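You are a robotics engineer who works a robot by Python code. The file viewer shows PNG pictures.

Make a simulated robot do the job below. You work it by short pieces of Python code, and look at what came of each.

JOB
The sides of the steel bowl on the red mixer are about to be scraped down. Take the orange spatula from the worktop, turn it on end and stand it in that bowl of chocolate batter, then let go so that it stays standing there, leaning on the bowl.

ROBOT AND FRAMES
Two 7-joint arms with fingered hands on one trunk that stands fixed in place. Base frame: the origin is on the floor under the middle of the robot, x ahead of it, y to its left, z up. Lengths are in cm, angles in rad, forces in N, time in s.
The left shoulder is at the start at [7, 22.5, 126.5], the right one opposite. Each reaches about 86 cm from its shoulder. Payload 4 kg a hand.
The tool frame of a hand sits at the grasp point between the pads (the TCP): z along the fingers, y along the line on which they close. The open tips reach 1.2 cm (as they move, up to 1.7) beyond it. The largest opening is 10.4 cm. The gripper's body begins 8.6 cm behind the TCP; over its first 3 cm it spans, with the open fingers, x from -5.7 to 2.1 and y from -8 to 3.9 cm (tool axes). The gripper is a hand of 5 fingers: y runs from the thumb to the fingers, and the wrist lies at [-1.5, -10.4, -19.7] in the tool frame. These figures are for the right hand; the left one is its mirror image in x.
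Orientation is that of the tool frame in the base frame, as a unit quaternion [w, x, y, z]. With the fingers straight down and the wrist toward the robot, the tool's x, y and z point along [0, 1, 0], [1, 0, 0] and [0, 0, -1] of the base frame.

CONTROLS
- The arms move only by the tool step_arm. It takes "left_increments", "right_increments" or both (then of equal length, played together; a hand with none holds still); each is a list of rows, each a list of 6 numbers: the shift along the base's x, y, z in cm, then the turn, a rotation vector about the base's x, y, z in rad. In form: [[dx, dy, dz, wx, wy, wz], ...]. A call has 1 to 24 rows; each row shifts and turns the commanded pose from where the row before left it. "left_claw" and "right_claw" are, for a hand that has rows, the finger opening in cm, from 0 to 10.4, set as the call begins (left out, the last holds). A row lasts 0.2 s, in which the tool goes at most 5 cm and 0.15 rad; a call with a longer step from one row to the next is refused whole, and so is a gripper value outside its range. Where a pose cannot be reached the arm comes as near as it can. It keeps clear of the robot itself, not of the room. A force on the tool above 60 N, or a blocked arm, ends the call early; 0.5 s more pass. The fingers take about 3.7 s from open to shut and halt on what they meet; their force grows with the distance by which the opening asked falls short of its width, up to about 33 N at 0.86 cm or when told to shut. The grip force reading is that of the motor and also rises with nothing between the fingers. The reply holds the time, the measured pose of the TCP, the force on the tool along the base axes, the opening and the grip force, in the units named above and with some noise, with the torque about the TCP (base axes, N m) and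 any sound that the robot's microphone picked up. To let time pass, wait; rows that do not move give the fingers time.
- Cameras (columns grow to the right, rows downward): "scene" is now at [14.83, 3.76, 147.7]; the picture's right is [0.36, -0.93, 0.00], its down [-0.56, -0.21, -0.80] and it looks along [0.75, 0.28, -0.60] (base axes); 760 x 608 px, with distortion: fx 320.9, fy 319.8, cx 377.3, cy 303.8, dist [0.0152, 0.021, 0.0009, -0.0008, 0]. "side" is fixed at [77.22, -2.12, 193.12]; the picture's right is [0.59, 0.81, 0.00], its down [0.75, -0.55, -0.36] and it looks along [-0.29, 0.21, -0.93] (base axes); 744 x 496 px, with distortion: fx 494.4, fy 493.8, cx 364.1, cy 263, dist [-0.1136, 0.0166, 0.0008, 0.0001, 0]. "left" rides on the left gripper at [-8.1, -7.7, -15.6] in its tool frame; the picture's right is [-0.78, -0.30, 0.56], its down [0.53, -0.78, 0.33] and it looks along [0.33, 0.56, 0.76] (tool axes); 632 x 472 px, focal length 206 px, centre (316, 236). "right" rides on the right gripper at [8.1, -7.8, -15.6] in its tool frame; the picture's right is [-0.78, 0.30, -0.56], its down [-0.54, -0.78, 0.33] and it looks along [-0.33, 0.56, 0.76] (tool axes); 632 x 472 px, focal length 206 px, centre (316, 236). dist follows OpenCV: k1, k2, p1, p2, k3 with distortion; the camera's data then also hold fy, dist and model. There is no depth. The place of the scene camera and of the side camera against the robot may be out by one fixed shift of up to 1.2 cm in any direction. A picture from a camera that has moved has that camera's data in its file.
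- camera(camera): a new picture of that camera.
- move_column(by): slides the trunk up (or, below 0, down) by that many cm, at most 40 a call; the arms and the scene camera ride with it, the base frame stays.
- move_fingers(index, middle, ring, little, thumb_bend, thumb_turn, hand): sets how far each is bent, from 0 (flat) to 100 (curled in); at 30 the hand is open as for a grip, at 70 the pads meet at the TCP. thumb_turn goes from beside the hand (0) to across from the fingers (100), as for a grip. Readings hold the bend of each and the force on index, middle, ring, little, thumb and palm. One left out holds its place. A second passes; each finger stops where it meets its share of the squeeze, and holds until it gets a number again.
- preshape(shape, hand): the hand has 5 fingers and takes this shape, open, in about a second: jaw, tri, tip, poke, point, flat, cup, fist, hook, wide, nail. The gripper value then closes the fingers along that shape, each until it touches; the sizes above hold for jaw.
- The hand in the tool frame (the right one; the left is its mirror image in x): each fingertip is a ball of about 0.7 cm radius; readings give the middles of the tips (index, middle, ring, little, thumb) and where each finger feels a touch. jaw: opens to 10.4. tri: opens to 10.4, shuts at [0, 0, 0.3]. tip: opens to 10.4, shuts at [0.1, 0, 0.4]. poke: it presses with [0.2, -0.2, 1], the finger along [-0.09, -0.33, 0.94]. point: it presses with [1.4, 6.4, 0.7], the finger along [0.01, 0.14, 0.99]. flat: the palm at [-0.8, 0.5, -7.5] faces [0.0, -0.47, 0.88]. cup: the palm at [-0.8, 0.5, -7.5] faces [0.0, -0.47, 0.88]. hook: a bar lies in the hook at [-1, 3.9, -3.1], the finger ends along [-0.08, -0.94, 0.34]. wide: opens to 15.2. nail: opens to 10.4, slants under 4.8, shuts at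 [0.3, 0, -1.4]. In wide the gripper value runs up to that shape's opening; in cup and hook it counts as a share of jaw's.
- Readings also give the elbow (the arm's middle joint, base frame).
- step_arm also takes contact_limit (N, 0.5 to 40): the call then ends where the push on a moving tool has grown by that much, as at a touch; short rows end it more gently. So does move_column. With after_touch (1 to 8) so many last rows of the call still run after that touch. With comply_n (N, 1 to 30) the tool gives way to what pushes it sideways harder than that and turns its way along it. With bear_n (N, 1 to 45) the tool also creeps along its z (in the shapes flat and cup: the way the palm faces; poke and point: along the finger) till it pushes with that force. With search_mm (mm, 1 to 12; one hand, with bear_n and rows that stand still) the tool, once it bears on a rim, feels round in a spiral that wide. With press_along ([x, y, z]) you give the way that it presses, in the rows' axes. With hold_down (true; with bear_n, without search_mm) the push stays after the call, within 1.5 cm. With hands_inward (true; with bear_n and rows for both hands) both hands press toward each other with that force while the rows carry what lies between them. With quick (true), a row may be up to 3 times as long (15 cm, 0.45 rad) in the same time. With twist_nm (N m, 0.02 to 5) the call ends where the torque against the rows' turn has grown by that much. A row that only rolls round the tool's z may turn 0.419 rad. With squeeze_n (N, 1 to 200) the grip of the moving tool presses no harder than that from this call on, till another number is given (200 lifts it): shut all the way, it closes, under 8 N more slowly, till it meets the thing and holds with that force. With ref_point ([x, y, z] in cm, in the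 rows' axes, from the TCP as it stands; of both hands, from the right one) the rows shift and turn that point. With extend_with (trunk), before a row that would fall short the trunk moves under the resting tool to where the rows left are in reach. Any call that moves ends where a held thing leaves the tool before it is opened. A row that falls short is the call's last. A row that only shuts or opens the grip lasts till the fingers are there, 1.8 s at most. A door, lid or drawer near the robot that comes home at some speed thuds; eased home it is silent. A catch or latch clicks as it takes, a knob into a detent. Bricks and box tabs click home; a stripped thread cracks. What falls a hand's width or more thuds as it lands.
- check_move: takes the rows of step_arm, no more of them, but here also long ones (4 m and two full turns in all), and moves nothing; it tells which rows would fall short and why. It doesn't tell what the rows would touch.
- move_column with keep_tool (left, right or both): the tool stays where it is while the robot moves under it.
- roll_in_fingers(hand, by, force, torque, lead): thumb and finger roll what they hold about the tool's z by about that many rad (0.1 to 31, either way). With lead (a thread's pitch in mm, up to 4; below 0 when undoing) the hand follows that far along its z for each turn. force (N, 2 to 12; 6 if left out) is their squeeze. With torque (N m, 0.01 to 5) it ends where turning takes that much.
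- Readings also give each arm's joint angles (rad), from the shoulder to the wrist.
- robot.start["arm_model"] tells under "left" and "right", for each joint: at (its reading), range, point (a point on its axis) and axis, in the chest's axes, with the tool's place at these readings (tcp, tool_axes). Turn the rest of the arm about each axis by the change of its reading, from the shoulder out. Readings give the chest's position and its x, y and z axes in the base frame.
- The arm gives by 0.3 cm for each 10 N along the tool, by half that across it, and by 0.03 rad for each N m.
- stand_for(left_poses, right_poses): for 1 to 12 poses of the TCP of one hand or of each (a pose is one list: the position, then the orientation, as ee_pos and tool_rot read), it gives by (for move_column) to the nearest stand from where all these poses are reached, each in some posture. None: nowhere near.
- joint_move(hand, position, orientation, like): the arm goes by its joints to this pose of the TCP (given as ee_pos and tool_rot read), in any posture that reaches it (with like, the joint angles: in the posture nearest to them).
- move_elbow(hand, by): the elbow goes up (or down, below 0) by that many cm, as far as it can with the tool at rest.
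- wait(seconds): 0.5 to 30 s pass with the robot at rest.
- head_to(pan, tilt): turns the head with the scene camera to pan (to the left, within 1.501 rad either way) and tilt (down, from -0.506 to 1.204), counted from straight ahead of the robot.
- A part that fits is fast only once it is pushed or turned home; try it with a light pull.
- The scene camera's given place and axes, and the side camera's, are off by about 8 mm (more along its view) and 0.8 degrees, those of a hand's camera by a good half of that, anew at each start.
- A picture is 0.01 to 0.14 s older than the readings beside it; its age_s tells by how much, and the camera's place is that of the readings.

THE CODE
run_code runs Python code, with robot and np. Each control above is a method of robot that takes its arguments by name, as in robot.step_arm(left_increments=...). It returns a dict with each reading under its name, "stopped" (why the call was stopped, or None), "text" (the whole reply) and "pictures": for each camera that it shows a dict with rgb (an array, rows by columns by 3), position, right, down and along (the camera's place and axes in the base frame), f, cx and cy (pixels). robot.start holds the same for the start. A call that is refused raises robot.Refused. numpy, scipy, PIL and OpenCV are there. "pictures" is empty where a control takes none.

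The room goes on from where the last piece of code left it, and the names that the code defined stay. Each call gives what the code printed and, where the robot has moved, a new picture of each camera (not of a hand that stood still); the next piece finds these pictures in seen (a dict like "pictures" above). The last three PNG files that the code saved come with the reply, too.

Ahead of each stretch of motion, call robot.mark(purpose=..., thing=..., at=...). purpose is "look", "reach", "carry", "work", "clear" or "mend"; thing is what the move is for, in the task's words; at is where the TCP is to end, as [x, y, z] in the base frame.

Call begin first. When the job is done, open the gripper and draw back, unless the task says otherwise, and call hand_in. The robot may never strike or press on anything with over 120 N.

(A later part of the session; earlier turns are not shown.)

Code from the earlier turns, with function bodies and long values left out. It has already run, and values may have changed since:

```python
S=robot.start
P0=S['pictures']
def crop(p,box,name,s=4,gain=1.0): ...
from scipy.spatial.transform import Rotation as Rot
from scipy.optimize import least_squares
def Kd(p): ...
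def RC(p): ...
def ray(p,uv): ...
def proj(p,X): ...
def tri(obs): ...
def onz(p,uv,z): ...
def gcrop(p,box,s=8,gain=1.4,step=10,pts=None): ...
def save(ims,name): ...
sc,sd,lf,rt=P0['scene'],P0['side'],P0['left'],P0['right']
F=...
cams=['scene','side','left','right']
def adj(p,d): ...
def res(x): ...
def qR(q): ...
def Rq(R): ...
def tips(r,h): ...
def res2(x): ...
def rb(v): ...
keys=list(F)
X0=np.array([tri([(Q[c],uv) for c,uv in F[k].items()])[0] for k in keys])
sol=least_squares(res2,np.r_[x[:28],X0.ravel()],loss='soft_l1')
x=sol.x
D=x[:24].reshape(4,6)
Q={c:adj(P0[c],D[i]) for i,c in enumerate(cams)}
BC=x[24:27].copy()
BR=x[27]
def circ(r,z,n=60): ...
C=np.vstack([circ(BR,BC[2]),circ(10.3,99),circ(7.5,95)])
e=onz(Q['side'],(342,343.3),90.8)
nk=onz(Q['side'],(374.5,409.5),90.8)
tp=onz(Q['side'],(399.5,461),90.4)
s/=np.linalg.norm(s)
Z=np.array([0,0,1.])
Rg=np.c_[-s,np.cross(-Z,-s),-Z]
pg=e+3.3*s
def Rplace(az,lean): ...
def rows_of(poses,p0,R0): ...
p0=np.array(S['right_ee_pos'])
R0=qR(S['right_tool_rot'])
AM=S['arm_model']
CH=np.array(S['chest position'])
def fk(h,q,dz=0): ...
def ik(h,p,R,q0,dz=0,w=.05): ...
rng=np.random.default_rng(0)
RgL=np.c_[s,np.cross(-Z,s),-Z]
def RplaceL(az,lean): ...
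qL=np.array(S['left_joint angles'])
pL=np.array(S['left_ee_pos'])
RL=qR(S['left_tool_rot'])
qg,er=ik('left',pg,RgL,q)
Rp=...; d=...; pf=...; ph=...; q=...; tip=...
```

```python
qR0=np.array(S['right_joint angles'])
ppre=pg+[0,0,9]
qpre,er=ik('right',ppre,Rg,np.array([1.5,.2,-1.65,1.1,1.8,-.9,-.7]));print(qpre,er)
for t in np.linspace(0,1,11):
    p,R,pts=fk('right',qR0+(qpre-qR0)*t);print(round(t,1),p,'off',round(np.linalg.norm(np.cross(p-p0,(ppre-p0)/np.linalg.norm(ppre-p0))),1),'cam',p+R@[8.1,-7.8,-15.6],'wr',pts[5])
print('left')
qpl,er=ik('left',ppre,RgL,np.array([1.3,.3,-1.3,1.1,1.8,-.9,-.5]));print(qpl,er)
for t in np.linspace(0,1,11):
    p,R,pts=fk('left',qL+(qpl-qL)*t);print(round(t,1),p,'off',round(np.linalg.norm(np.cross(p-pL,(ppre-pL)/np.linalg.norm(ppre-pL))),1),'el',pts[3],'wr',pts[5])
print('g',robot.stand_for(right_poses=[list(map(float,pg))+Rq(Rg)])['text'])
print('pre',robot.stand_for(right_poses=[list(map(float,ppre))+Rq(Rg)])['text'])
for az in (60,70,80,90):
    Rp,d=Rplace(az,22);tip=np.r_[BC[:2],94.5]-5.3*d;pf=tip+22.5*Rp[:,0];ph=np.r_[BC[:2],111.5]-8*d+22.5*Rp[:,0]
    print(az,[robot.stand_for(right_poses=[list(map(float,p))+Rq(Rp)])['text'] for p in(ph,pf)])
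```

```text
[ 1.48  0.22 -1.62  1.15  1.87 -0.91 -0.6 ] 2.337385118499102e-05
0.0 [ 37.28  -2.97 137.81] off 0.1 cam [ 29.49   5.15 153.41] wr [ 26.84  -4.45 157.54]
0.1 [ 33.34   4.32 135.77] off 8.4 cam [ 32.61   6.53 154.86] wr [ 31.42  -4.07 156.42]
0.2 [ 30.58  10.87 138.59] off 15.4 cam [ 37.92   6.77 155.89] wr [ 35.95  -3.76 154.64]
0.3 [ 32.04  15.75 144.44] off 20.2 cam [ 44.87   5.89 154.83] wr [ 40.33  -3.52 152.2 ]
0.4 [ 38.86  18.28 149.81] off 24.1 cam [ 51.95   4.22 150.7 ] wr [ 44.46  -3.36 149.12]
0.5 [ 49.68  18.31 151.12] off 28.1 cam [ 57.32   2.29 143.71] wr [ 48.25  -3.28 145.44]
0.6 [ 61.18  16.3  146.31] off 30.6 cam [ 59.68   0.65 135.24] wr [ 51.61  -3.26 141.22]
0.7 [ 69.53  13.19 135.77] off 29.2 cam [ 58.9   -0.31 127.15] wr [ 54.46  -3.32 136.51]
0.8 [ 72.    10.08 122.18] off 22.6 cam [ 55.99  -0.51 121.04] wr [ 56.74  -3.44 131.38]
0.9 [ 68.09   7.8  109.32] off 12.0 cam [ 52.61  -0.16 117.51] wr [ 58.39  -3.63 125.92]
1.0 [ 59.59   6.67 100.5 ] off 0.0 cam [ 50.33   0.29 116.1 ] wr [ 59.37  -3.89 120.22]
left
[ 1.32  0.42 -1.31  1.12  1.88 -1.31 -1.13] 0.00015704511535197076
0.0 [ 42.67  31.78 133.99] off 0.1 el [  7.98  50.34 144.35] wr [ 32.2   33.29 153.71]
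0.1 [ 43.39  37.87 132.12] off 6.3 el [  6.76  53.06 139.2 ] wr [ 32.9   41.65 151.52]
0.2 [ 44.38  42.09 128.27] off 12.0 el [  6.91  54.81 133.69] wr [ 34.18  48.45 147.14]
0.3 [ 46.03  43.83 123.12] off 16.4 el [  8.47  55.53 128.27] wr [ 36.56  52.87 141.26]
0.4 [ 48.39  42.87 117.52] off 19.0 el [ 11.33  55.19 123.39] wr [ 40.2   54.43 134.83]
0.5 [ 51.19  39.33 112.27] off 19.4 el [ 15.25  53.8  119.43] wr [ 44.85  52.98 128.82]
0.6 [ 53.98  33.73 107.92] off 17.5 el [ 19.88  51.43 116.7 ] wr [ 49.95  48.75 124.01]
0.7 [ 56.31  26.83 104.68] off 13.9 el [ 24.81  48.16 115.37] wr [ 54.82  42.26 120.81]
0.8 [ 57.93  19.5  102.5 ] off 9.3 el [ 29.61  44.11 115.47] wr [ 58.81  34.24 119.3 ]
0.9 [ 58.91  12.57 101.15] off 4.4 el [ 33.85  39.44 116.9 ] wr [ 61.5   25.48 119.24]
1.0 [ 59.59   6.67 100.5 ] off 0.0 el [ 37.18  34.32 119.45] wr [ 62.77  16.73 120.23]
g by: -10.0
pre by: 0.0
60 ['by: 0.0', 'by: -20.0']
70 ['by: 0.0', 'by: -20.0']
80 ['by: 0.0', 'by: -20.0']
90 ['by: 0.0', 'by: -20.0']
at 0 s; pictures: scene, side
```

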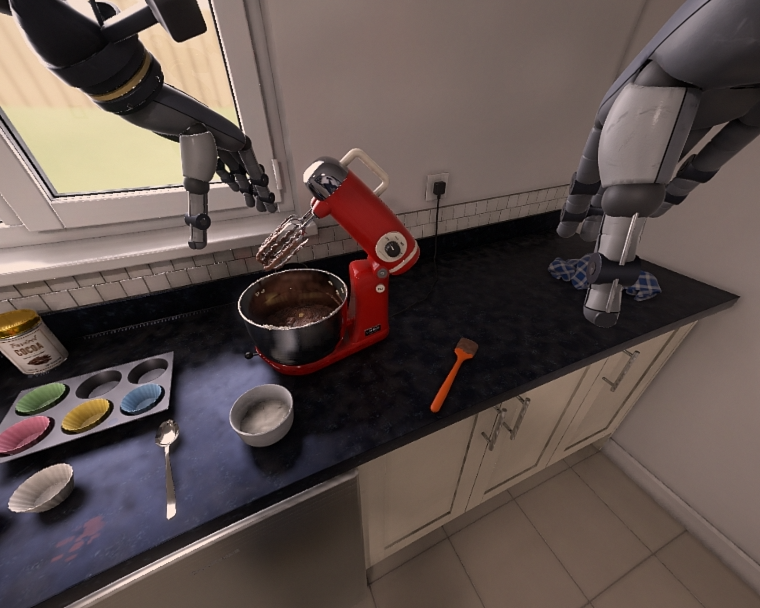

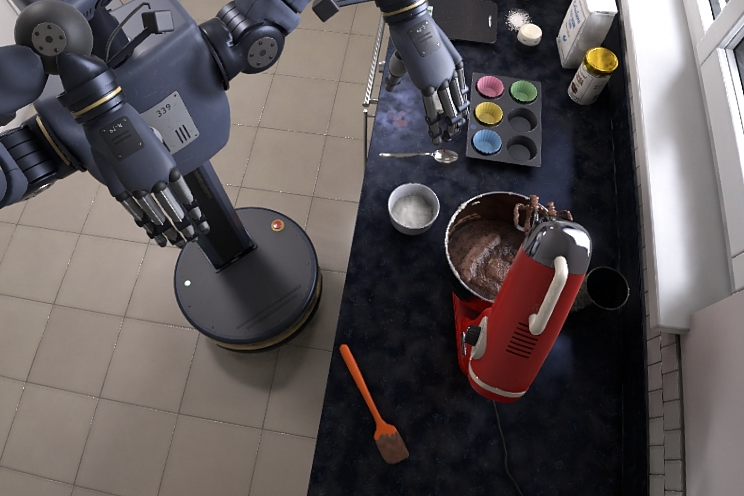

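```python
def segd(P,a,b):
    a=np.array(a,float);b=np.array(b,float);t=np.clip((P-a)@(b-a)/((b-a)@(b-a)),0,1);return np.linalg.norm(P-a-t[:,None]*(b-a),axis=1)
def cyl(P,c,r,zt):
    a=np.hypot(P[:,0]-c[0],P[:,1]-c[1])-r;b=P[:,2]-zt
    return np.where((a>0)|(b>0),np.hypot(np.maximum(a,0),np.maximum(b,0)),np.maximum(a,b))
def obst(P,bowl=True):
    o={'head':segd(P,(70.5,34.5,129),(77.5,24.8,115))-6,'knob':np.linalg.norm(P-[72.3,21.9,118.3],axis=1)-2,
    'col':segd(P,(75,28,92),(75,28,110))-5.5,'beat':segd(P,(62,46.5,118),(67,39.5,124))-4.5,'hnd':segd(P,(73.6,30,136),(78,24,128))-2,
    'sugar':cyl(P,(41.6,36.9),5.6,96.5),'top':np.where(P[:,0]+P[:,1]>60,P[:,2]-90,np.hypot(np.maximum(P[:,2]-90,0),(60-P[:,0]-P[:,1])*.707)),
    'rhand':np.minimum(segd(P,(42,-4,139),(27,-4.5,157)),segd(P,(31.5,-3,138),(29.6,5,153)))-4.5}
    if bowl:o['bowl']=cyl(P,BC,BR+.2,BC[2]+.2)
    return o
HP=np.array([[-.6,5.9,.3],[2.8,6,0],[4.3,5.7,-2],[0,-6,.2],[1.5,3,-6],[1.5,-2,-10],[0,-5,-6],[1.5,-7,-15],[-8.1,-7.7,-15.6]]);HR=np.array([1.2,1.2,1.2,1.2,4,4.5,2.5,4.2,3])
def body(q,dz=0):
    p,R,pts=fk('left',q,dz)
    P=np.vstack([p+HP@R.T,[pts[5]+(pts[3]-pts[5])*t for t in np.linspace(0,1,5)]]);return p,R,pts,P,np.r_[HR,5,5,5.5,6,6]
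def clear(q):
    p,R,pts,P,r=body(q);o={k:(v-r).min() for k,v in obst(P).items()};k=min(o,key=o.get);return k,round(o[k],1)
ppre=pg+[-2.5,-.5,9]
qpl,er=ik('left',ppre,RgL,np.array([1.5,.45,-1.5,1.1,1.9,-1.1,-1.1]));print(qpl)
ts=np.linspace(0,1,17)
def bez(c,t): return (1-t)**3*c[0]+3*t*(1-t)**2*c[1]+3*t*t*(1-t)*c[2]+t**3*c[3]
def f(v):
    c=[qL,v[:7],v[7:],qpl];qs=[bez(c,t) for t in ts];B=[body(q) for q in qs];out=[]
    for i in range(1,len(ts)):
        out+=list((B[i][0]-B[i-1][0])/4)+list(Rot.from_matrix(B[i][1]@B[i-1][1].T).as_rotvec()/.12)+list((qs[i]-qs[i-1])/.2)
        o=obst(B[i][3]);out+=list(np.maximum(0,6-(np.min(list(o.values()),axis=0)-B[i][4])))
    return np.array(out)
v=least_squares(f,np.r_[qL+(qpl-qL)/3,qL+(qpl-qL)*2/3],max_nfev=25).x
cA=[qL,v[:7],v[7:],qpl]
qs=[bez(cA,t) for t in np.linspace(0,1,21)]
for q in qs: print(q,fk('left',q)[0],clear(q))
def ortho(R): return Rot.from_matrix(R).as_matrix()
posesA=[(fk('left',q)[0],ortho(fk('left',q)[1])) for q in qs[1:]]
rA=rows_of(posesA,pL,RL);print(np.linalg.norm(np.array(rA)[:,:3],axis=1),np.linalg.norm(np.array(rA)[:,3:],axis=1))
r=robot.check_move(left_increments=rows_of(posesA+[(pg,RgL)],pL,RL));print(r['text'],r.keys())
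```

```text
[ 1.42  0.49 -1.5   1.27  2.01 -1.18 -1.09]
[ 0.04  2.11  0.57  1.98  1.94 -1.32  0.67] [ 42.67  31.78 133.99] ('rhand', np.float64(12.2))
[ 0.12  2.    0.48  2.03  1.93 -1.28  0.57] [ 42.02  32.74 131.79] ('rhand', np.float64(14.4))
[ 0.2   1.91  0.38  2.07  1.92 -1.25  0.47] [ 41.65  33.24 129.67] ('beat', np.float64(14.4))
[ 0.28  1.81  0.28  2.09  1.91 -1.23  0.37] [ 41.57  33.33 127.66] ('beat', np.float64(13.9))
[ 0.36  1.72  0.18  2.11  1.9  -1.21  0.28] [ 41.77  33.08 125.77] ('beat', np.float64(13.2))
[ 0.43  1.64  0.08  2.11  1.88 -1.2   0.19] [ 42.22  32.55 123.98] ('beat', np.float64(12.7))
[ 0.51  1.56 -0.03  2.1   1.87 -1.2   0.1 ] [ 42.89  31.75 122.28] ('beat', np.float64(12.3))
[ 0.59  1.48 -0.14  2.09  1.86 -1.2   0.01] [ 43.74  30.73 120.64] ('beat', np.float64(12.3))
[ 0.67  1.41 -0.25  2.06  1.85 -1.2  -0.08] [ 44.74  29.5  119.05] ('bowl', np.float64(11.6))
[ 0.74  1.33 -0.36  2.03  1.84 -1.2  -0.16] [ 45.85  28.07 117.47] ('bowl', np.float64(10.8))
[ 0.82  1.26 -0.47  1.98  1.84 -1.21 -0.25] [ 47.01  26.47 115.9 ] ('bowl', np.float64(10.5))
[ 0.89  1.19 -0.58  1.93  1.84 -1.22 -0.33] [ 48.2   24.72 114.31] ('bowl', np.float64(9.4))
[ 0.96  1.12 -0.69  1.88  1.84 -1.22 -0.42] [ 49.36  22.84 112.7 ] ('bowl', np.float64(8.5))
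[ 1.03  1.05 -0.8   1.82  1.84 -1.23 -0.5 ] [ 50.49  20.86 111.07] ('bowl', np.float64(8.1))
[ 1.1   0.97 -0.9   1.75  1.85 -1.23 -0.59] [ 51.55  18.83 109.43] ('bowl', np.float64(8.3))
[ 1.16  0.9  -1.01  1.68  1.86 -1.23 -0.67] [ 52.55  16.78 107.79] ('head', np.float64(8.1))
[ 1.22  0.82 -1.12  1.6   1.88 -1.23 -0.75] [ 53.49  14.71 106.17] ('head', np.float64(7.2))
[ 1.27  0.75 -1.22  1.52  1.9  -1.23 -0.84] [ 54.4   12.65 104.6 ] ('head', np.float64(6.9))
[ 1.32  0.67 -1.32  1.44  1.93 -1.22 -0.92] [ 55.29  10.56 103.11] ('head', np.float64(6.9))
[ 1.37  0.58 -1.41  1.36  1.96 -1.2  -1.  ] [ 56.18   8.43 101.73] ('knob', np.float64(6.8))
[ 1.42  0.49 -1.5   1.27  2.01 -1.18 -1.09] [ 57.09   6.17 100.5 ] ('knob', np.float64(6.4))
[2.49 2.21 2.01 1.92 1.92 1.99 2.11 2.25 2.4  2.53 2.65 2.74 2.79 2.82
 2.82 2.79 2.75 2.71 2.7  2.73] [0.09 0.1  0.09 0.09 0.09 0.09 0.09 0.09 0.09 0.09 0.09 0.09 0.09 0.09
 0.09 0.09 0.09 0.08 0.08 0.08]
every row is in reach
left fingertips at the last pose, as now bent (base frame): [[58.0, 1.0, 91.2], [59.7, 0.7, 91.1], [61.4, 0.3, 91.5], [62.9, 0.3, 93.4], [60.5, 12.5, 91.3]] dict_keys(['stopped', 'text', 'every row is in reach', 'left fingertips at the last pose, as now bent (base frame)', 'pictures'])
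at 0 s; pictures: scene, side
```

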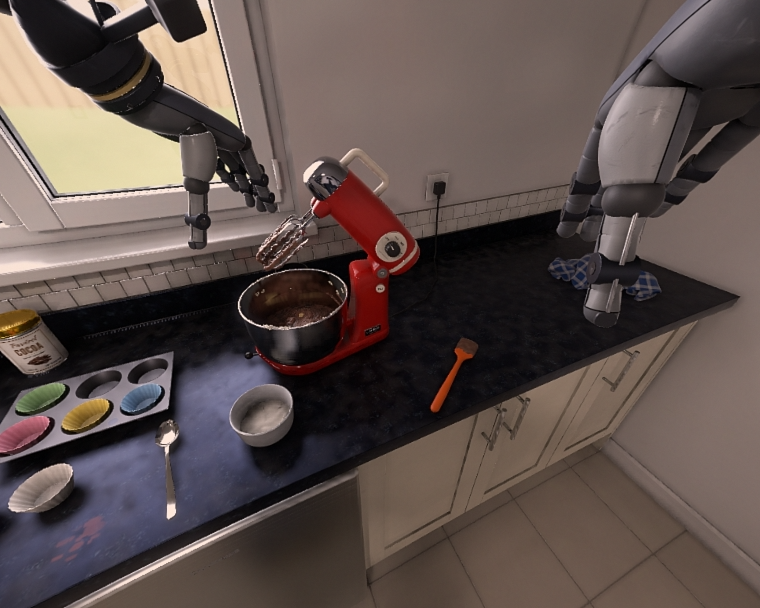

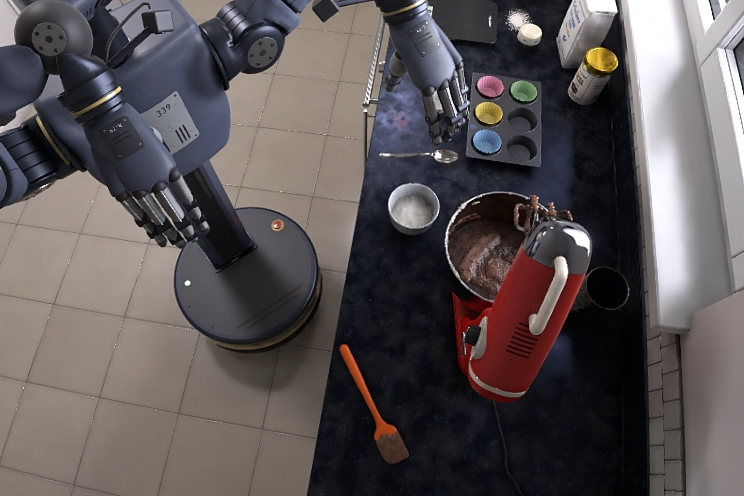

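```python
SP=np.array([[-3.3,0,.5],[5,0,.5],[10,0,.5],[15,0,.5],[17,2.5,.5],[17,-2.5,.5],[22.8,2.5,.5],[22.8,-2.5,.5]])
def plan_carry(qa,qb,SP=SP,n=17):
    ts=np.linspace(0,1,n);rg=np.array(AM['left']['range'])
    def f(v):
        c=[qa,v[:7],v[7:],qb];qs=[bez(c,t) for t in ts];B=[body(q) for q in qs];out=[]
        for i in range(1,len(ts)):
            out+=list((B[i][0]-B[i-1][0])/3)+list(Rot.from_matrix(B[i][1]@B[i-1][1].T).as_rotvec()/.12)+list((qs[i]-qs[i-1])/.15)
            Sp=B[i][0]+SP@B[i][1].T;Sq=B[i-1][0]+SP@B[i-1][1].T;out+=list((Sp[-1]-Sq[-1])/5)
            o=obst(B[i][3]);out+=list(np.maximum(0,6-(np.min(list(o.values()),axis=0)-B[i][4])))
            o=obst(Sp);out+=list(np.maximum(0,(5 if i<n-3 else 3)-np.min(list(o.values()),axis=0)))
            out+=list(20*np.maximum(0,qs[i]-(rg[:,1]-.2)))
        return np.array(out)
    v=least_squares(f,np.r_[qa+(qb-qa)/3,qa+(qb-qa)*2/3],max_nfev=25).x
    return [qa,v[:7],v[7:],qb]
def sclear(p,R,SP=SP):
    o={k:v.min() for k,v in obst(p+SP@R.T).items()};k=min(o,key=o.get);return k,round(float(o[k]),1)
pl=pg+[-1.5,0,6];qa,_=ik('left',pl,RgL,qpl)
Rp,d=RplaceL(28,22);Rh,_=RplaceL(28,16)
pf=np.r_[BC[:2],94.5]-5.3*d-22.8*Rp[:,0];ph=np.r_[BC[:2],112]-9*d-22.8*Rh[:,0]
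qb,er=ik('left',ph,Rh,np.array([.5,.3,-.3,2.3,1.9,1.5,-.8]));print(qb,er)
cC=plan_carry(qa,qb)
qs=[bez(cC,t) for t in np.linspace(0,1,13)]
for q in qs:
    p,R,pts=fk('left',q);print(q,p,'tip',p+22.8*R[:,0],'el',pts[3],clear(q),sclear(p,R))
def P_of(c,n): return [(fk('left',bez(c,t))[0],ortho(fk('left',bez(c,t))[1])) for t in np.linspace(0,1,n+1)[1:]]
allp=P_of(cA,7)+[(pg,RgL),(pl,RgL)]+P_of(cC,12)+[(pf,Rp),(pf-8*d+[0,0,3],Rp)]
print(robot.check_move(left_increments=rows_of(allp,pL,RL))['text'])
```

```text
[ 0.59  0.19 -0.36  2.25  1.81  1.61 -0.96] 5.766976333952203e-05
[ 1.37  0.47 -1.51  1.19  2.   -1.17 -1.16] [58.09  6.67 97.5 ] tip [80.59  2.95 97.5 ] el [ 36.86  35.65 120.5 ] ('knob', np.float64(5.2)) ('top', 7.0)
[ 1.26  0.62 -1.39  1.43  2.01 -0.92 -1.09] [56.85  4.74 99.87] tip [ 79.55   4.47 101.99] el [ 33.87  40.17 118.35] ('bowl', np.float64(7.1)) ('top', 9.2)
[ 1.16  0.73 -1.3   1.64  2.02 -0.65 -1.03] [ 55.65   2.93 103.15] tip [ 77.93   6.37 106.57] el [ 30.92  43.24 116.62] ('bowl', np.float64(7.5)) ('top', 12.8)
[ 1.05  0.81 -1.24  1.82  2.01 -0.37 -0.98] [ 54.37   1.35 107.03] tip [ 75.73   8.42 110.72] el [ 28.39  45.15 115.13] ('bowl', np.float64(9.3)) ('head', 10.2)
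[ 0.95  0.85 -1.18  1.97  2.   -0.08 -0.96] [ 53.13   0.36 111.38] tip [ 73.19  10.81 114.22] el [ 26.44  46.11 113.69] ('bowl', np.float64(11.7)) ('head', 8.0)
[ 0.86  0.86 -1.14  2.1   1.99  0.21 -0.94] [ 52.11   0.38 116.04] tip [ 70.54  13.77 116.93] el [ 25.09  46.29 112.14] ('sugar', np.float64(11.8)) ('head', 6.8)
[ 0.78  0.83 -1.09  2.19  1.97  0.49 -0.93] [ 51.45   1.74 120.73] tip [ 67.9   17.39 118.68] el [ 24.25  45.77 110.36] ('rhand', np.float64(10.8)) ('knob', 4.8)
[ 0.7   0.78 -1.04  2.26  1.95  0.75 -0.93] [ 51.14   4.54 125.1 ] tip [ 65.28  21.48 119.36] el [ 23.84  44.57 108.36] ('rhand', np.float64(10.0)) ('knob', 5.1)
[ 0.65  0.7  -0.97  2.3   1.93  1.   -0.94] [ 51.03   8.7  128.84] tip [ 62.69  25.64 118.99] el [ 23.78  42.67 106.23] ('sugar', np.float64(9.6)) ('head', 5.0)
[ 0.6   0.6  -0.87  2.32  1.9   1.21 -0.94] [ 50.95  13.95 131.74] tip [ 60.18  29.42 117.78] el [ 24.05  40.06 104.13] ('top', np.float64(8.1)) ('beat', 7.0)
[ 0.58  0.48 -0.74  2.32  1.87  1.39 -0.95] [ 50.69  20.03 133.69] tip [ 57.92  32.53 116.04] el [ 24.64  36.73 102.31] ('top', np.float64(6.3)) ('bowl', 6.4)
[ 0.57  0.35 -0.57  2.29  1.84  1.52 -0.96] [ 50.13  26.76 134.53] tip [ 56.09  34.95 114.1 ] el [ 25.59  32.75 101.03] ('top', np.float64(5.1)) ('bowl', 5.1)
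[ 0.59  0.19 -0.36  2.25  1.81  1.61 -0.96] [ 49.2   34.02 133.92] tip [ 54.75  36.97 112.  ] el [ 26.87  28.22 100.58] ('top', np.float64(5.1)) ('bowl', 3.6)
left hand would fall short: row 7, 8, 9, 10, 11, 12, 13, 14, 15, 16, 17, 18, 19, 20, 21, 22, 23 (row 7: joint 1, 2 at its end (1 is at the shoulder); short by 6.9 cm and 0.209 rad; another posture of the arm reaches the last pose; with extend_with the robot looks for a place from which the rows are in reach)
left fingertips at the last pose, as now bent (base frame): [[40.7, 36.1, 119.3], [41.3, 36.5, 117.8], [41.5, 36.7, 116.0], [40.6, 35.9, 113.9], [46.3, 25.8, 118.7]]
at 0 s; pictures: scene, side
```

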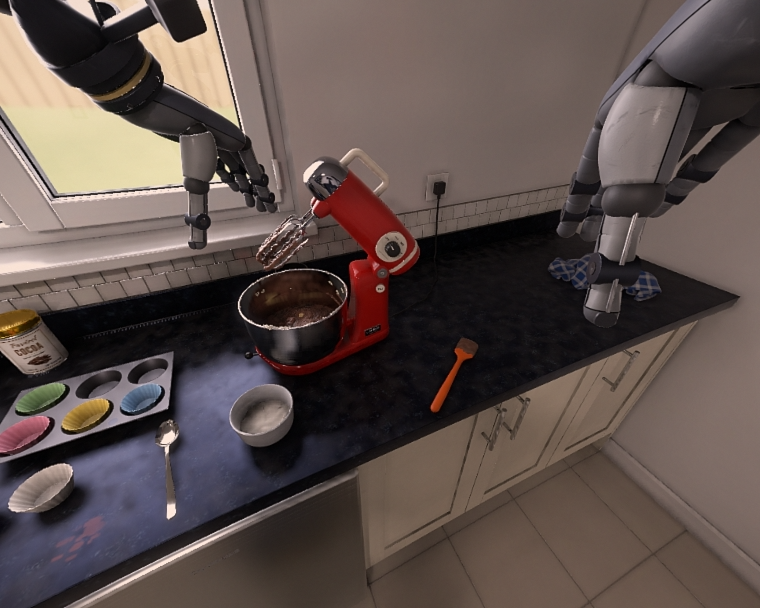

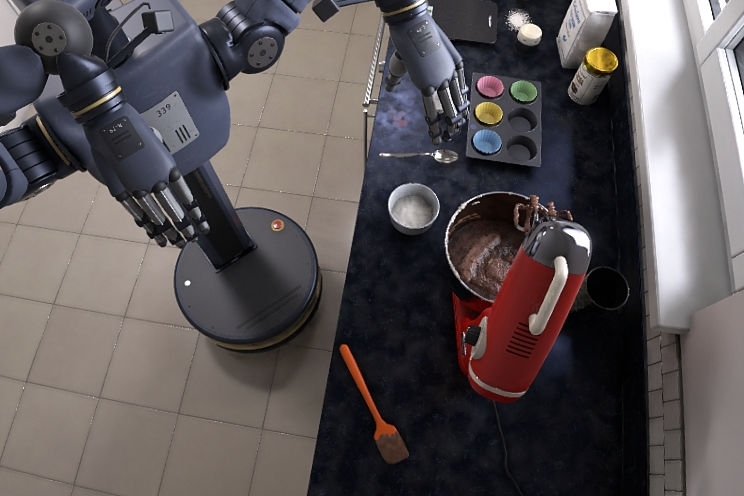

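```python
A20=P_of(cA,20)
for first in ([A20[i] for i in (0,1,2,3,4,5,6,7,8,9,12,19)],[A20[i] for i in (1,3,4,5,6,7,8,10,14,19)]):
    allp=first+[(pg,RgL)]+P_of(cC,24-len(first)-3)+[(pf,Rp),(pf-8*d+[0,0,3],Rp)]
    print(robot.check_move(left_increments=rows_of(allp,pL,RL))['text'])
qv=bez(cA,.5)
for t in np.linspace(0,1,6):
    q=qL+(qv-qL)*t;print(fk('left',q)[0],clear(q))
for p,R in[(pg,RgL),(ph,Rh),(pf,Rp)]:print(robot.stand_for(left_poses=[list(map(float,p))+Rq(R)])['text'])
```

```text
left hand would fall short: row 19 (row 19: the arm would meet the robot's body; short by 1.2 cm and 0.07 rad; another posture of the arm reaches the last pose; with extend_with the robot looks for a place from which the rows are in reach)
left fingertips at the last pose, as now bent (base frame): [[40.7, 36.1, 119.3], [41.3, 36.5, 117.7], [41.5, 36.7, 116.0], [40.6, 35.9, 113.9], [46.3, 25.8, 118.7]]
left hand would fall short: row 19 (row 19: the arm would meet the robot's body; short by 5.6 cm and 0.297 rad; another posture of the arm reaches the last pose; with extend_with the robot looks for a place from which the rows are in reach)
left fingertips at the last pose, as now bent (base frame): [[40.7, 36.1, 119.3], [41.3, 36.6, 117.8], [41.5, 36.8, 116.1], [40.6, 35.9, 114.0], [46.3, 25.9, 118.7]]
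[ 42.67  31.78 133.99] ('rhand', np.float64(12.2))
[ 42.42  36.07 130.85] ('beat', np.float64(13.5))
[ 42.8   37.64 126.67] ('beat', np.float64(10.9))
[ 43.95  36.36 122.33] ('beat', np.float64(8.9))
[ 45.55  32.46 118.59] ('bowl', np.float64(9.6))
[ 47.01  26.47 115.9 ] ('bowl', np.float64(10.5))
by: -10.0
by: 0.0
by: 0.0
at 0 s; pictures: scene, side
```

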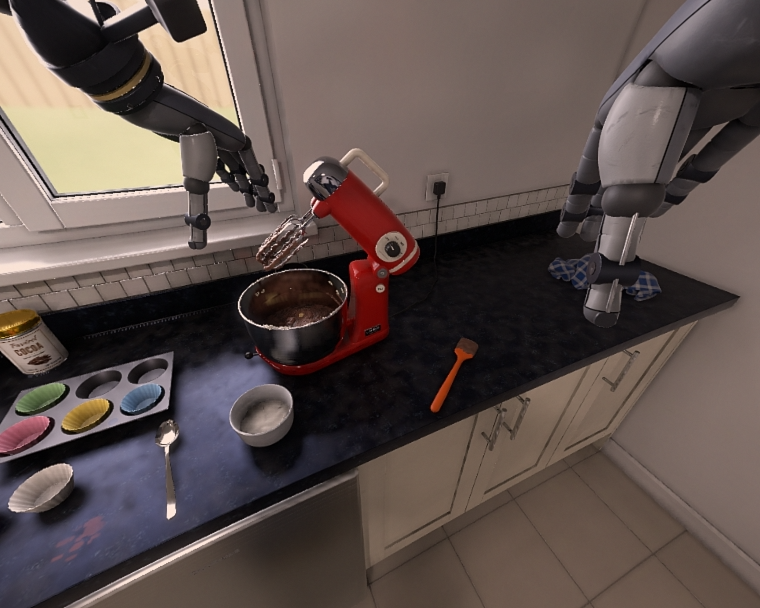

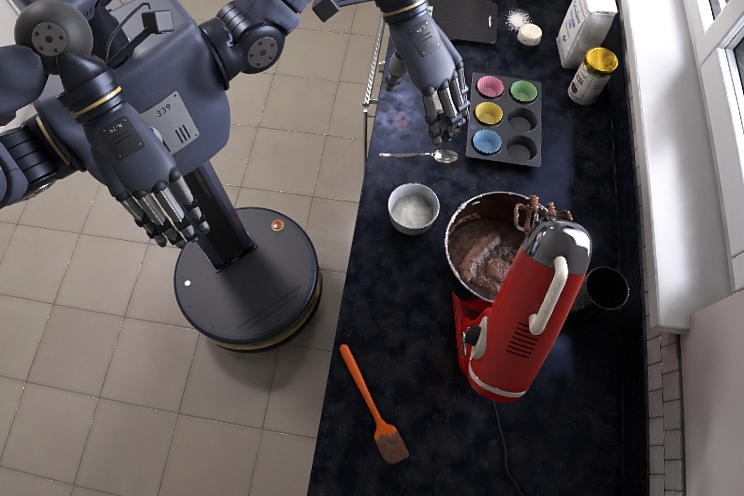

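```python
def show(r,h='left'):
    print('stopped',r['stopped'],'t',r['time_s'])
    for k in r:
        if k.startswith(h+'_') or k in('chest position',) or 'sound' in k or 'heard' in k: print(' ',k,r[k])
robot.mark(purpose='reach',thing='orange spatula',at=[float(v) for v in ppre])
r=robot.step_arm(left_increments=rA,left_claw=4.5)
show(r)
```

```text
stopped None t 5.1
  left_ee_pos [57.25, 6.32, 100.37]
  left_tool_rot [-0.001, 0.997, -0.081, 0.002]
  left_wrist_force [0.5, 0.2, 0.5]
  left_torque [-0.03, 0.02, 0.0]
  left_gripper_width 4.52
  left_gripper_force 0.2
  left_shape jaw
  left_bend [53.0, 53.0, 53.0, 53.0, 52.0, 100.0]
  left_finger forces [0.0, 0.0, 0.0, 0.1, 0.0, 0.0]
  left_fingertips [[-0.66, 2.91, 0.4], [1.07, 2.95, 0.28], [2.68, 3.02, 0.03], [4.18, 3.24, -1.23], [0.0, -3.02, 0.36]]
  left_joint angles [1.051, 0.353, -0.827, 1.267, 1.478, -1.555, -1.025]
  left_elbow [34.97, 32.54, 112.34]
  chest position [0.09, 0.11, 126.47]
at 5 s; pictures: scene, left, side
```

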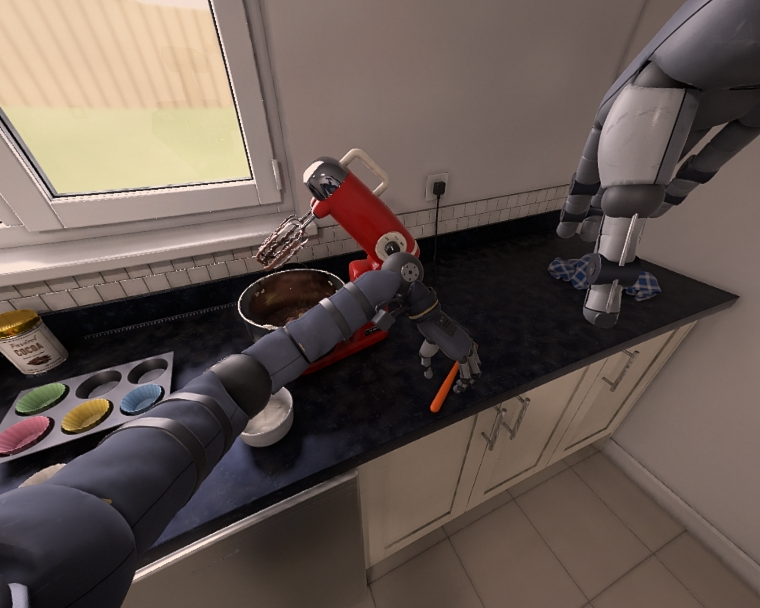

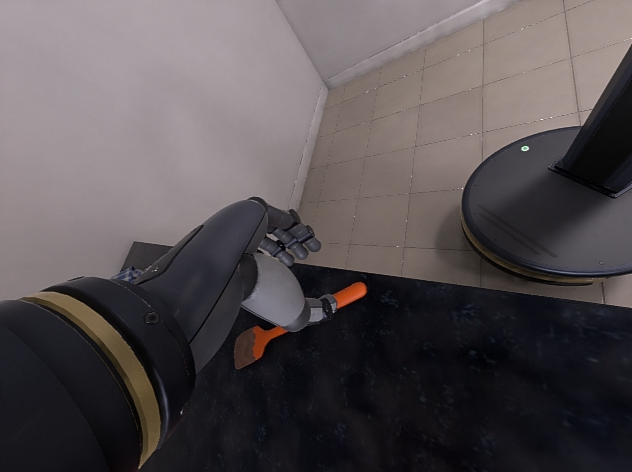

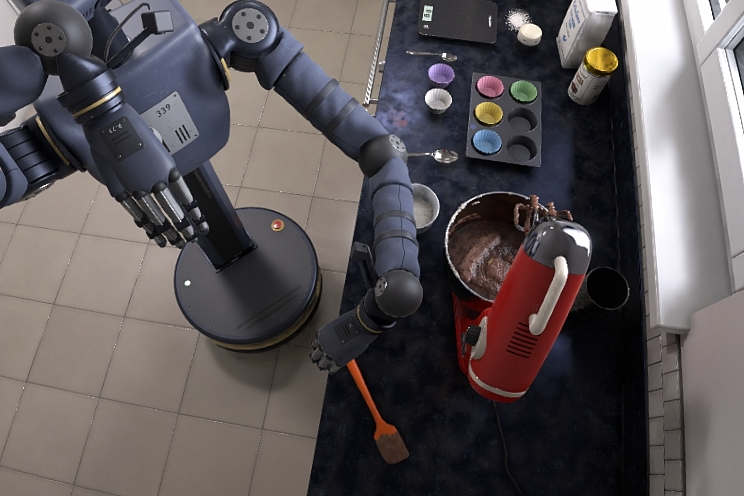

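```python
P1=dict(seen);r1=r
l1=P1['left']
# hand camera correction expressed in the tool frame
def fixL(p,r):
    R=qR(r['left_tool_rot'])@RL.T
    return adj(p,np.r_[R@D[2,:3],R@D[2,3:]])
XF=dict(zip(keys,x[28:].reshape(-1,3)))
pts=np.array([XF[k] for k in('hend','corner','neck','shL','shR')])
save(gcrop(l1,(220,200,390,380),7,pts=np.vstack([proj(fixL(l1,r1),pts),proj(fixL(l1,r1),tips(r1,'left'))])),'a.png')
save([gcrop(P1['scene'],(405,320,500,425),7,pts=proj(Q['scene'],tips(r1,'left'))),gcrop(P1['side'],(295,310,390,400),7,pts=proj(Q['side'],tips(r1,'left')))],'b.png')
```

```text
at 5 s; pictures: a.png, b.png
```

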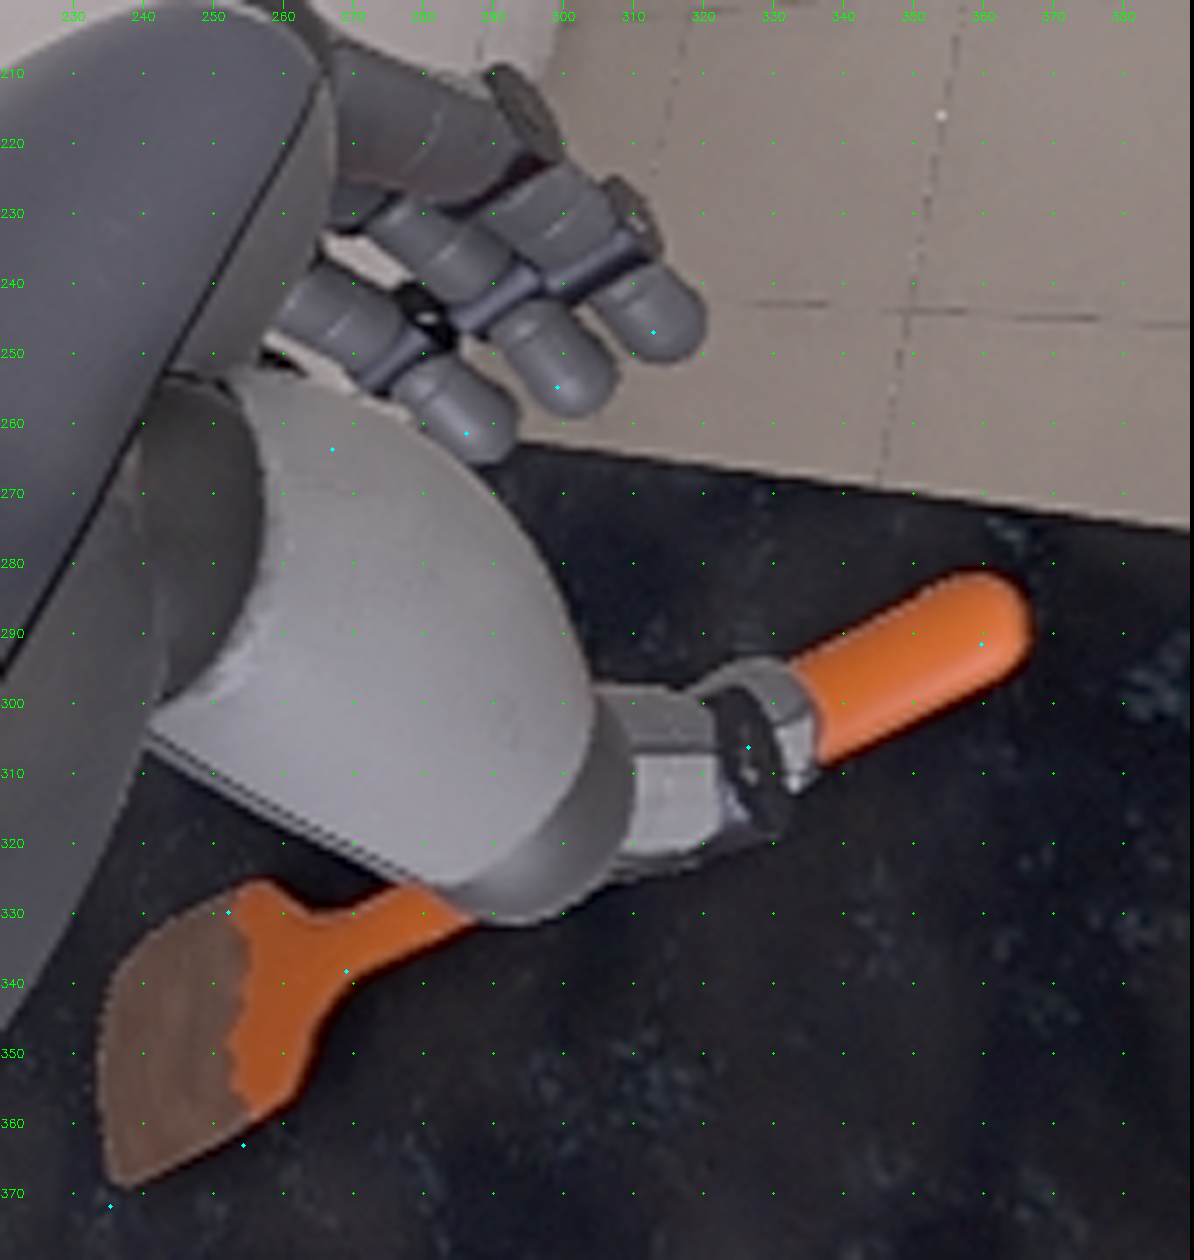

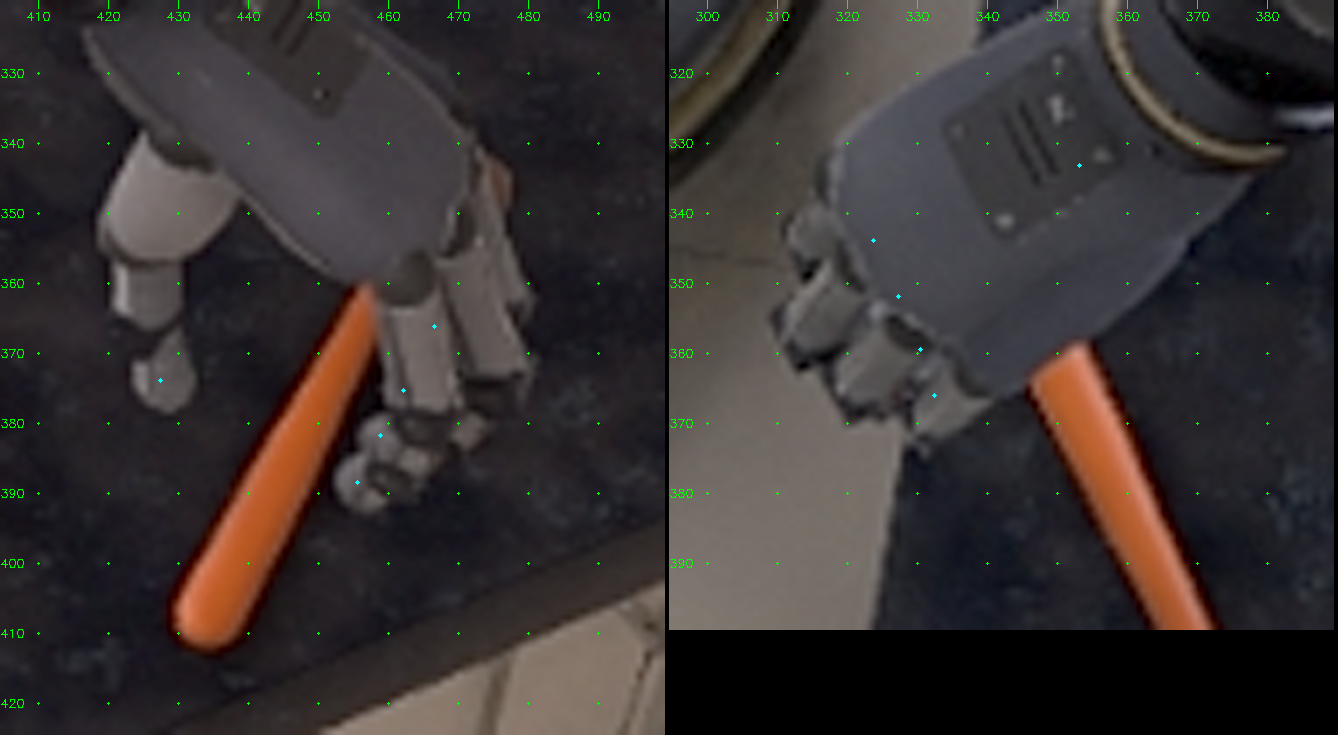

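```python
def cur(r): return np.array(r['left_ee_pos']),qR(r['left_tool_rot'])
p1,R1=cur(r)
tgt=np.r_[pg[0],pg[1]-.1,92.6]
poses=[(np.r_[p1[:2]+(tgt-p1)[:2]*a,p1[2]+(tgt-p1)[2]*b],RgL) for a,b in[(.35,.2),(.7,.45),(.92,.7),(1,.88),(1,1)]]
robot.mark(purpose='reach',thing='orange spatula',at=[float(tgt[0]),float(tgt[1]),91.1])
r=robot.step_arm(left_increments=rows_of(poses,p1,R1),left_claw=3.8);show(r)
if r['stopped'] is None and abs(r['left_wrist_force'][2])<2:
    r=robot.step_arm(left_increments=[[0,0,-.2,0,0,0]]*11,contact_limit=2.5);show(r)
```

```text
stopped None t 6.6
  left_ee_pos [59.29, 6.44, 92.77]
  left_tool_rot [0.002, 0.996, -0.085, -0.002]
  left_wrist_force [0.0, 0.4, 1.4]
  left_torque [-0.05, -0.03, -0.01]
  left_gripper_width 3.66
  left_gripper_force 0.0
  left_shape jaw
  left_bend [55.0, 56.0, 55.0, 55.0, 56.0, 100.0]
  left_finger forces [0.0, 1.8, 0.0, 0.1, 0.0, 0.0]
  left_fingertips [[-0.57, 2.55, 0.45], [1.08, 2.66, 0.35], [2.7, 2.73, 0.02], [4.15, 2.89, -1.13], [0.01, -2.69, 0.21]]
  left_touch [None, [1.58, 3.1, 0.79], None, None, None]
  left_joint angles [1.004, 0.276, -0.85, 1.025, 1.44, -1.468, -1.236]
  left_elbow [35.05, 29.85, 110.19]
  chest position [0.07, 0.04, 126.47]
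stopped stopped in row 2 (left hand): the force on the tool changed by as much as was asked; the commanded pose now lies on the row's line, as far along as the tool got t 7.5
  left_ee_pos [59.27, 6.45, 92.77]
  left_tool_rot [0.002, 0.996, -0.085, -0.002]
  left_wrist_force [0.1, 0.3, 2.4]
  left_torque [-0.04, -0.04, 0.0]
  left_gripper_width 3.76
  left_gripper_force 0.2
  left_shape jaw
  left_bend [55.0, 56.0, 55.0, 55.0, 56.0, 100.0]
  left_finger forces [0.0, 1.9, 0.0, 0.0, 0.0, 0.0]
  left_fingertips [[-0.57, 2.55, 0.45], [1.08, 2.66, 0.35], [2.7, 2.73, 0.02], [4.15, 2.89, -1.13], [0.01, -2.69, 0.21]]
  left_touch [None, [1.49, 3.15, 0.79], None, None, None]
  left_joint angles [1.002, 0.276, -0.848, 1.026, 1.44, -1.468, -1.236]
  left_elbow [34.74, 30.02, 110.54]
  chest position [0.08, 0.07, 126.46]
at 8 s; pictures: scene, left, side
```

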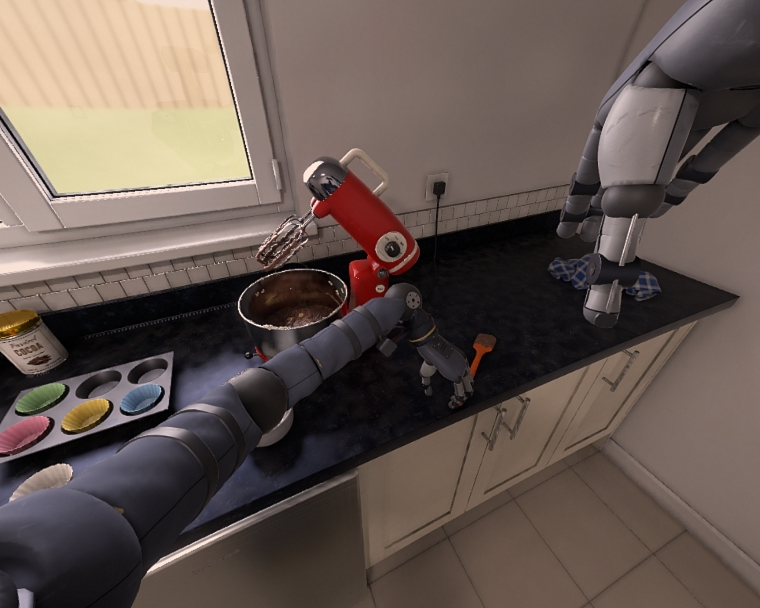

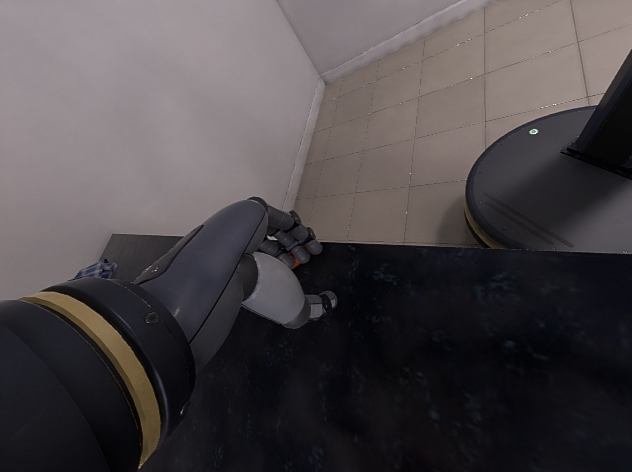

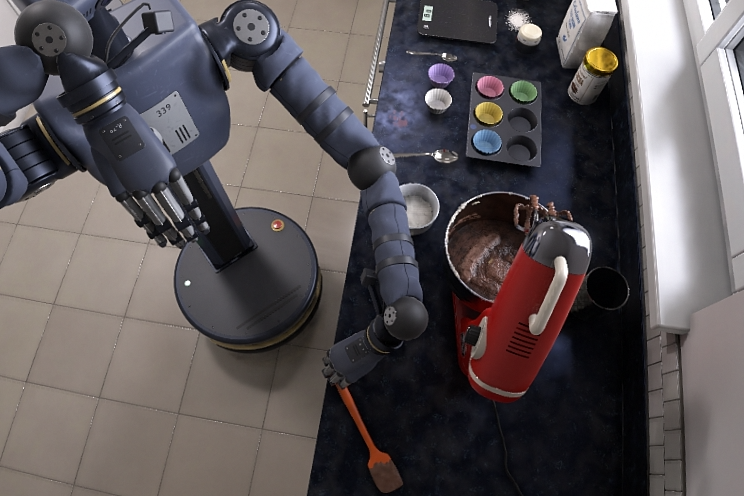

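```python
P2=dict(seen);r2=r;print(r['text'])
P2['right']=robot.camera(camera='right')['pictures']['right']
l2=P2['left'];T2=tips(r2,'left');print(T2)
save(gcrop(l2,(230,195,360,340),8,gain=1.8,pts=proj(fixL(l2,r2),T2)),'a.png')
save([gcrop(P2['scene'],(405,320,510,425),7,gain=1.8,pts=proj(Q['scene'],T2)),gcrop(P2['side'],(310,340,415,496),7,gain=1.8,pts=proj(Q['side'],T2))],'b.png')
save(gcrop(P2['right'],(195,165,305,255),9,gain=1.8,pts=proj(Q['right'],T2)),'c.png')
```

```text
time_s: 7.5
left_ee_pos: [59.27, 6.45, 92.77]
left_tool_rot: [0.002, 0.996, -0.085, -0.002]
left_wrist_force: [0.1, 0.3, 2.4]
left_torque: [-0.04, -0.04, 0.0]
left_gripper_width: 3.76
left_gripper_force: 0.2
left_shape: jaw
left_bend: [55.0, 56.0, 55.0, 55.0, 56.0, 100.0]
left_finger forces: [0.0, 1.9, 0.0, 0.0, 0.0, 0.0]
left_fingertips: [[-0.57, 2.55, 0.45], [1.08, 2.66, 0.35], [2.7, 2.73, 0.02], [4.15, 2.89, -1.13], [0.01, -2.69, 0.21]]
left_touch: [-, [1.49, 3.15, 0.79], -, -, -]
left_joint angles: [1.002, 0.276, -0.848, 1.026, 1.44, -1.468, -1.236]
left_elbow: [34.74, 30.02, 110.54]
right_ee_pos: [37.23, -3.03, 137.74]
right_tool_rot: [0.0, 0.707, 0.707, 0.0]
right_wrist_force: [0.0, -0.2, -0.8]
right_torque: [0.01, 0.02, 0.03]
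right_gripper_width: 10.41
right_gripper_force: 0.2
right_shape: jaw
right_bend: [30.0, 30.0, 30.0, 30.0, 30.0, 97.0]
right_finger forces: [0.1, 0.0, 0.0, 0.1, 0.1, 0.1]
right_fingertips: [[0.59, 5.82, 0.31], [-1.16, 5.94, 0.4], [-2.82, 5.88, -0.05], [-4.32, 5.71, -1.89], [-0.01, -5.95, 0.19]]
right_joint angles: [2.496, 0.445, -1.48, 1.883, -1.264, 1.689, -1.674]
right_elbow: [25.3, -34.89, 151.17]
left joints allow a turn about the tool's z of: [0.698, -2.793]
trunk travel left (down, up): [-76.0, 18.0]
chest position: [0.08, 0.07, 126.46]
chest axes: [[1.0, 0.0001, 0.0001], [-0.0001, 1.0, -0.0001], [-0.0001, 0.0001, 1.0]]
head pan, tilt: [0.363, 0.644]
stopped in row 2 (left hand): the force on the tool changed by as much as was asked; the commanded pose now lies on the row's line, as far along as the tool got
[[58.27  4.03 92.33]
 [59.88  3.64 92.43]
 [61.47  3.3  92.75]
 [62.88  2.9  93.9 ]
 [59.73  9.1  92.55]]
at 8 s; pictures: a.png, b.png, c.png
```

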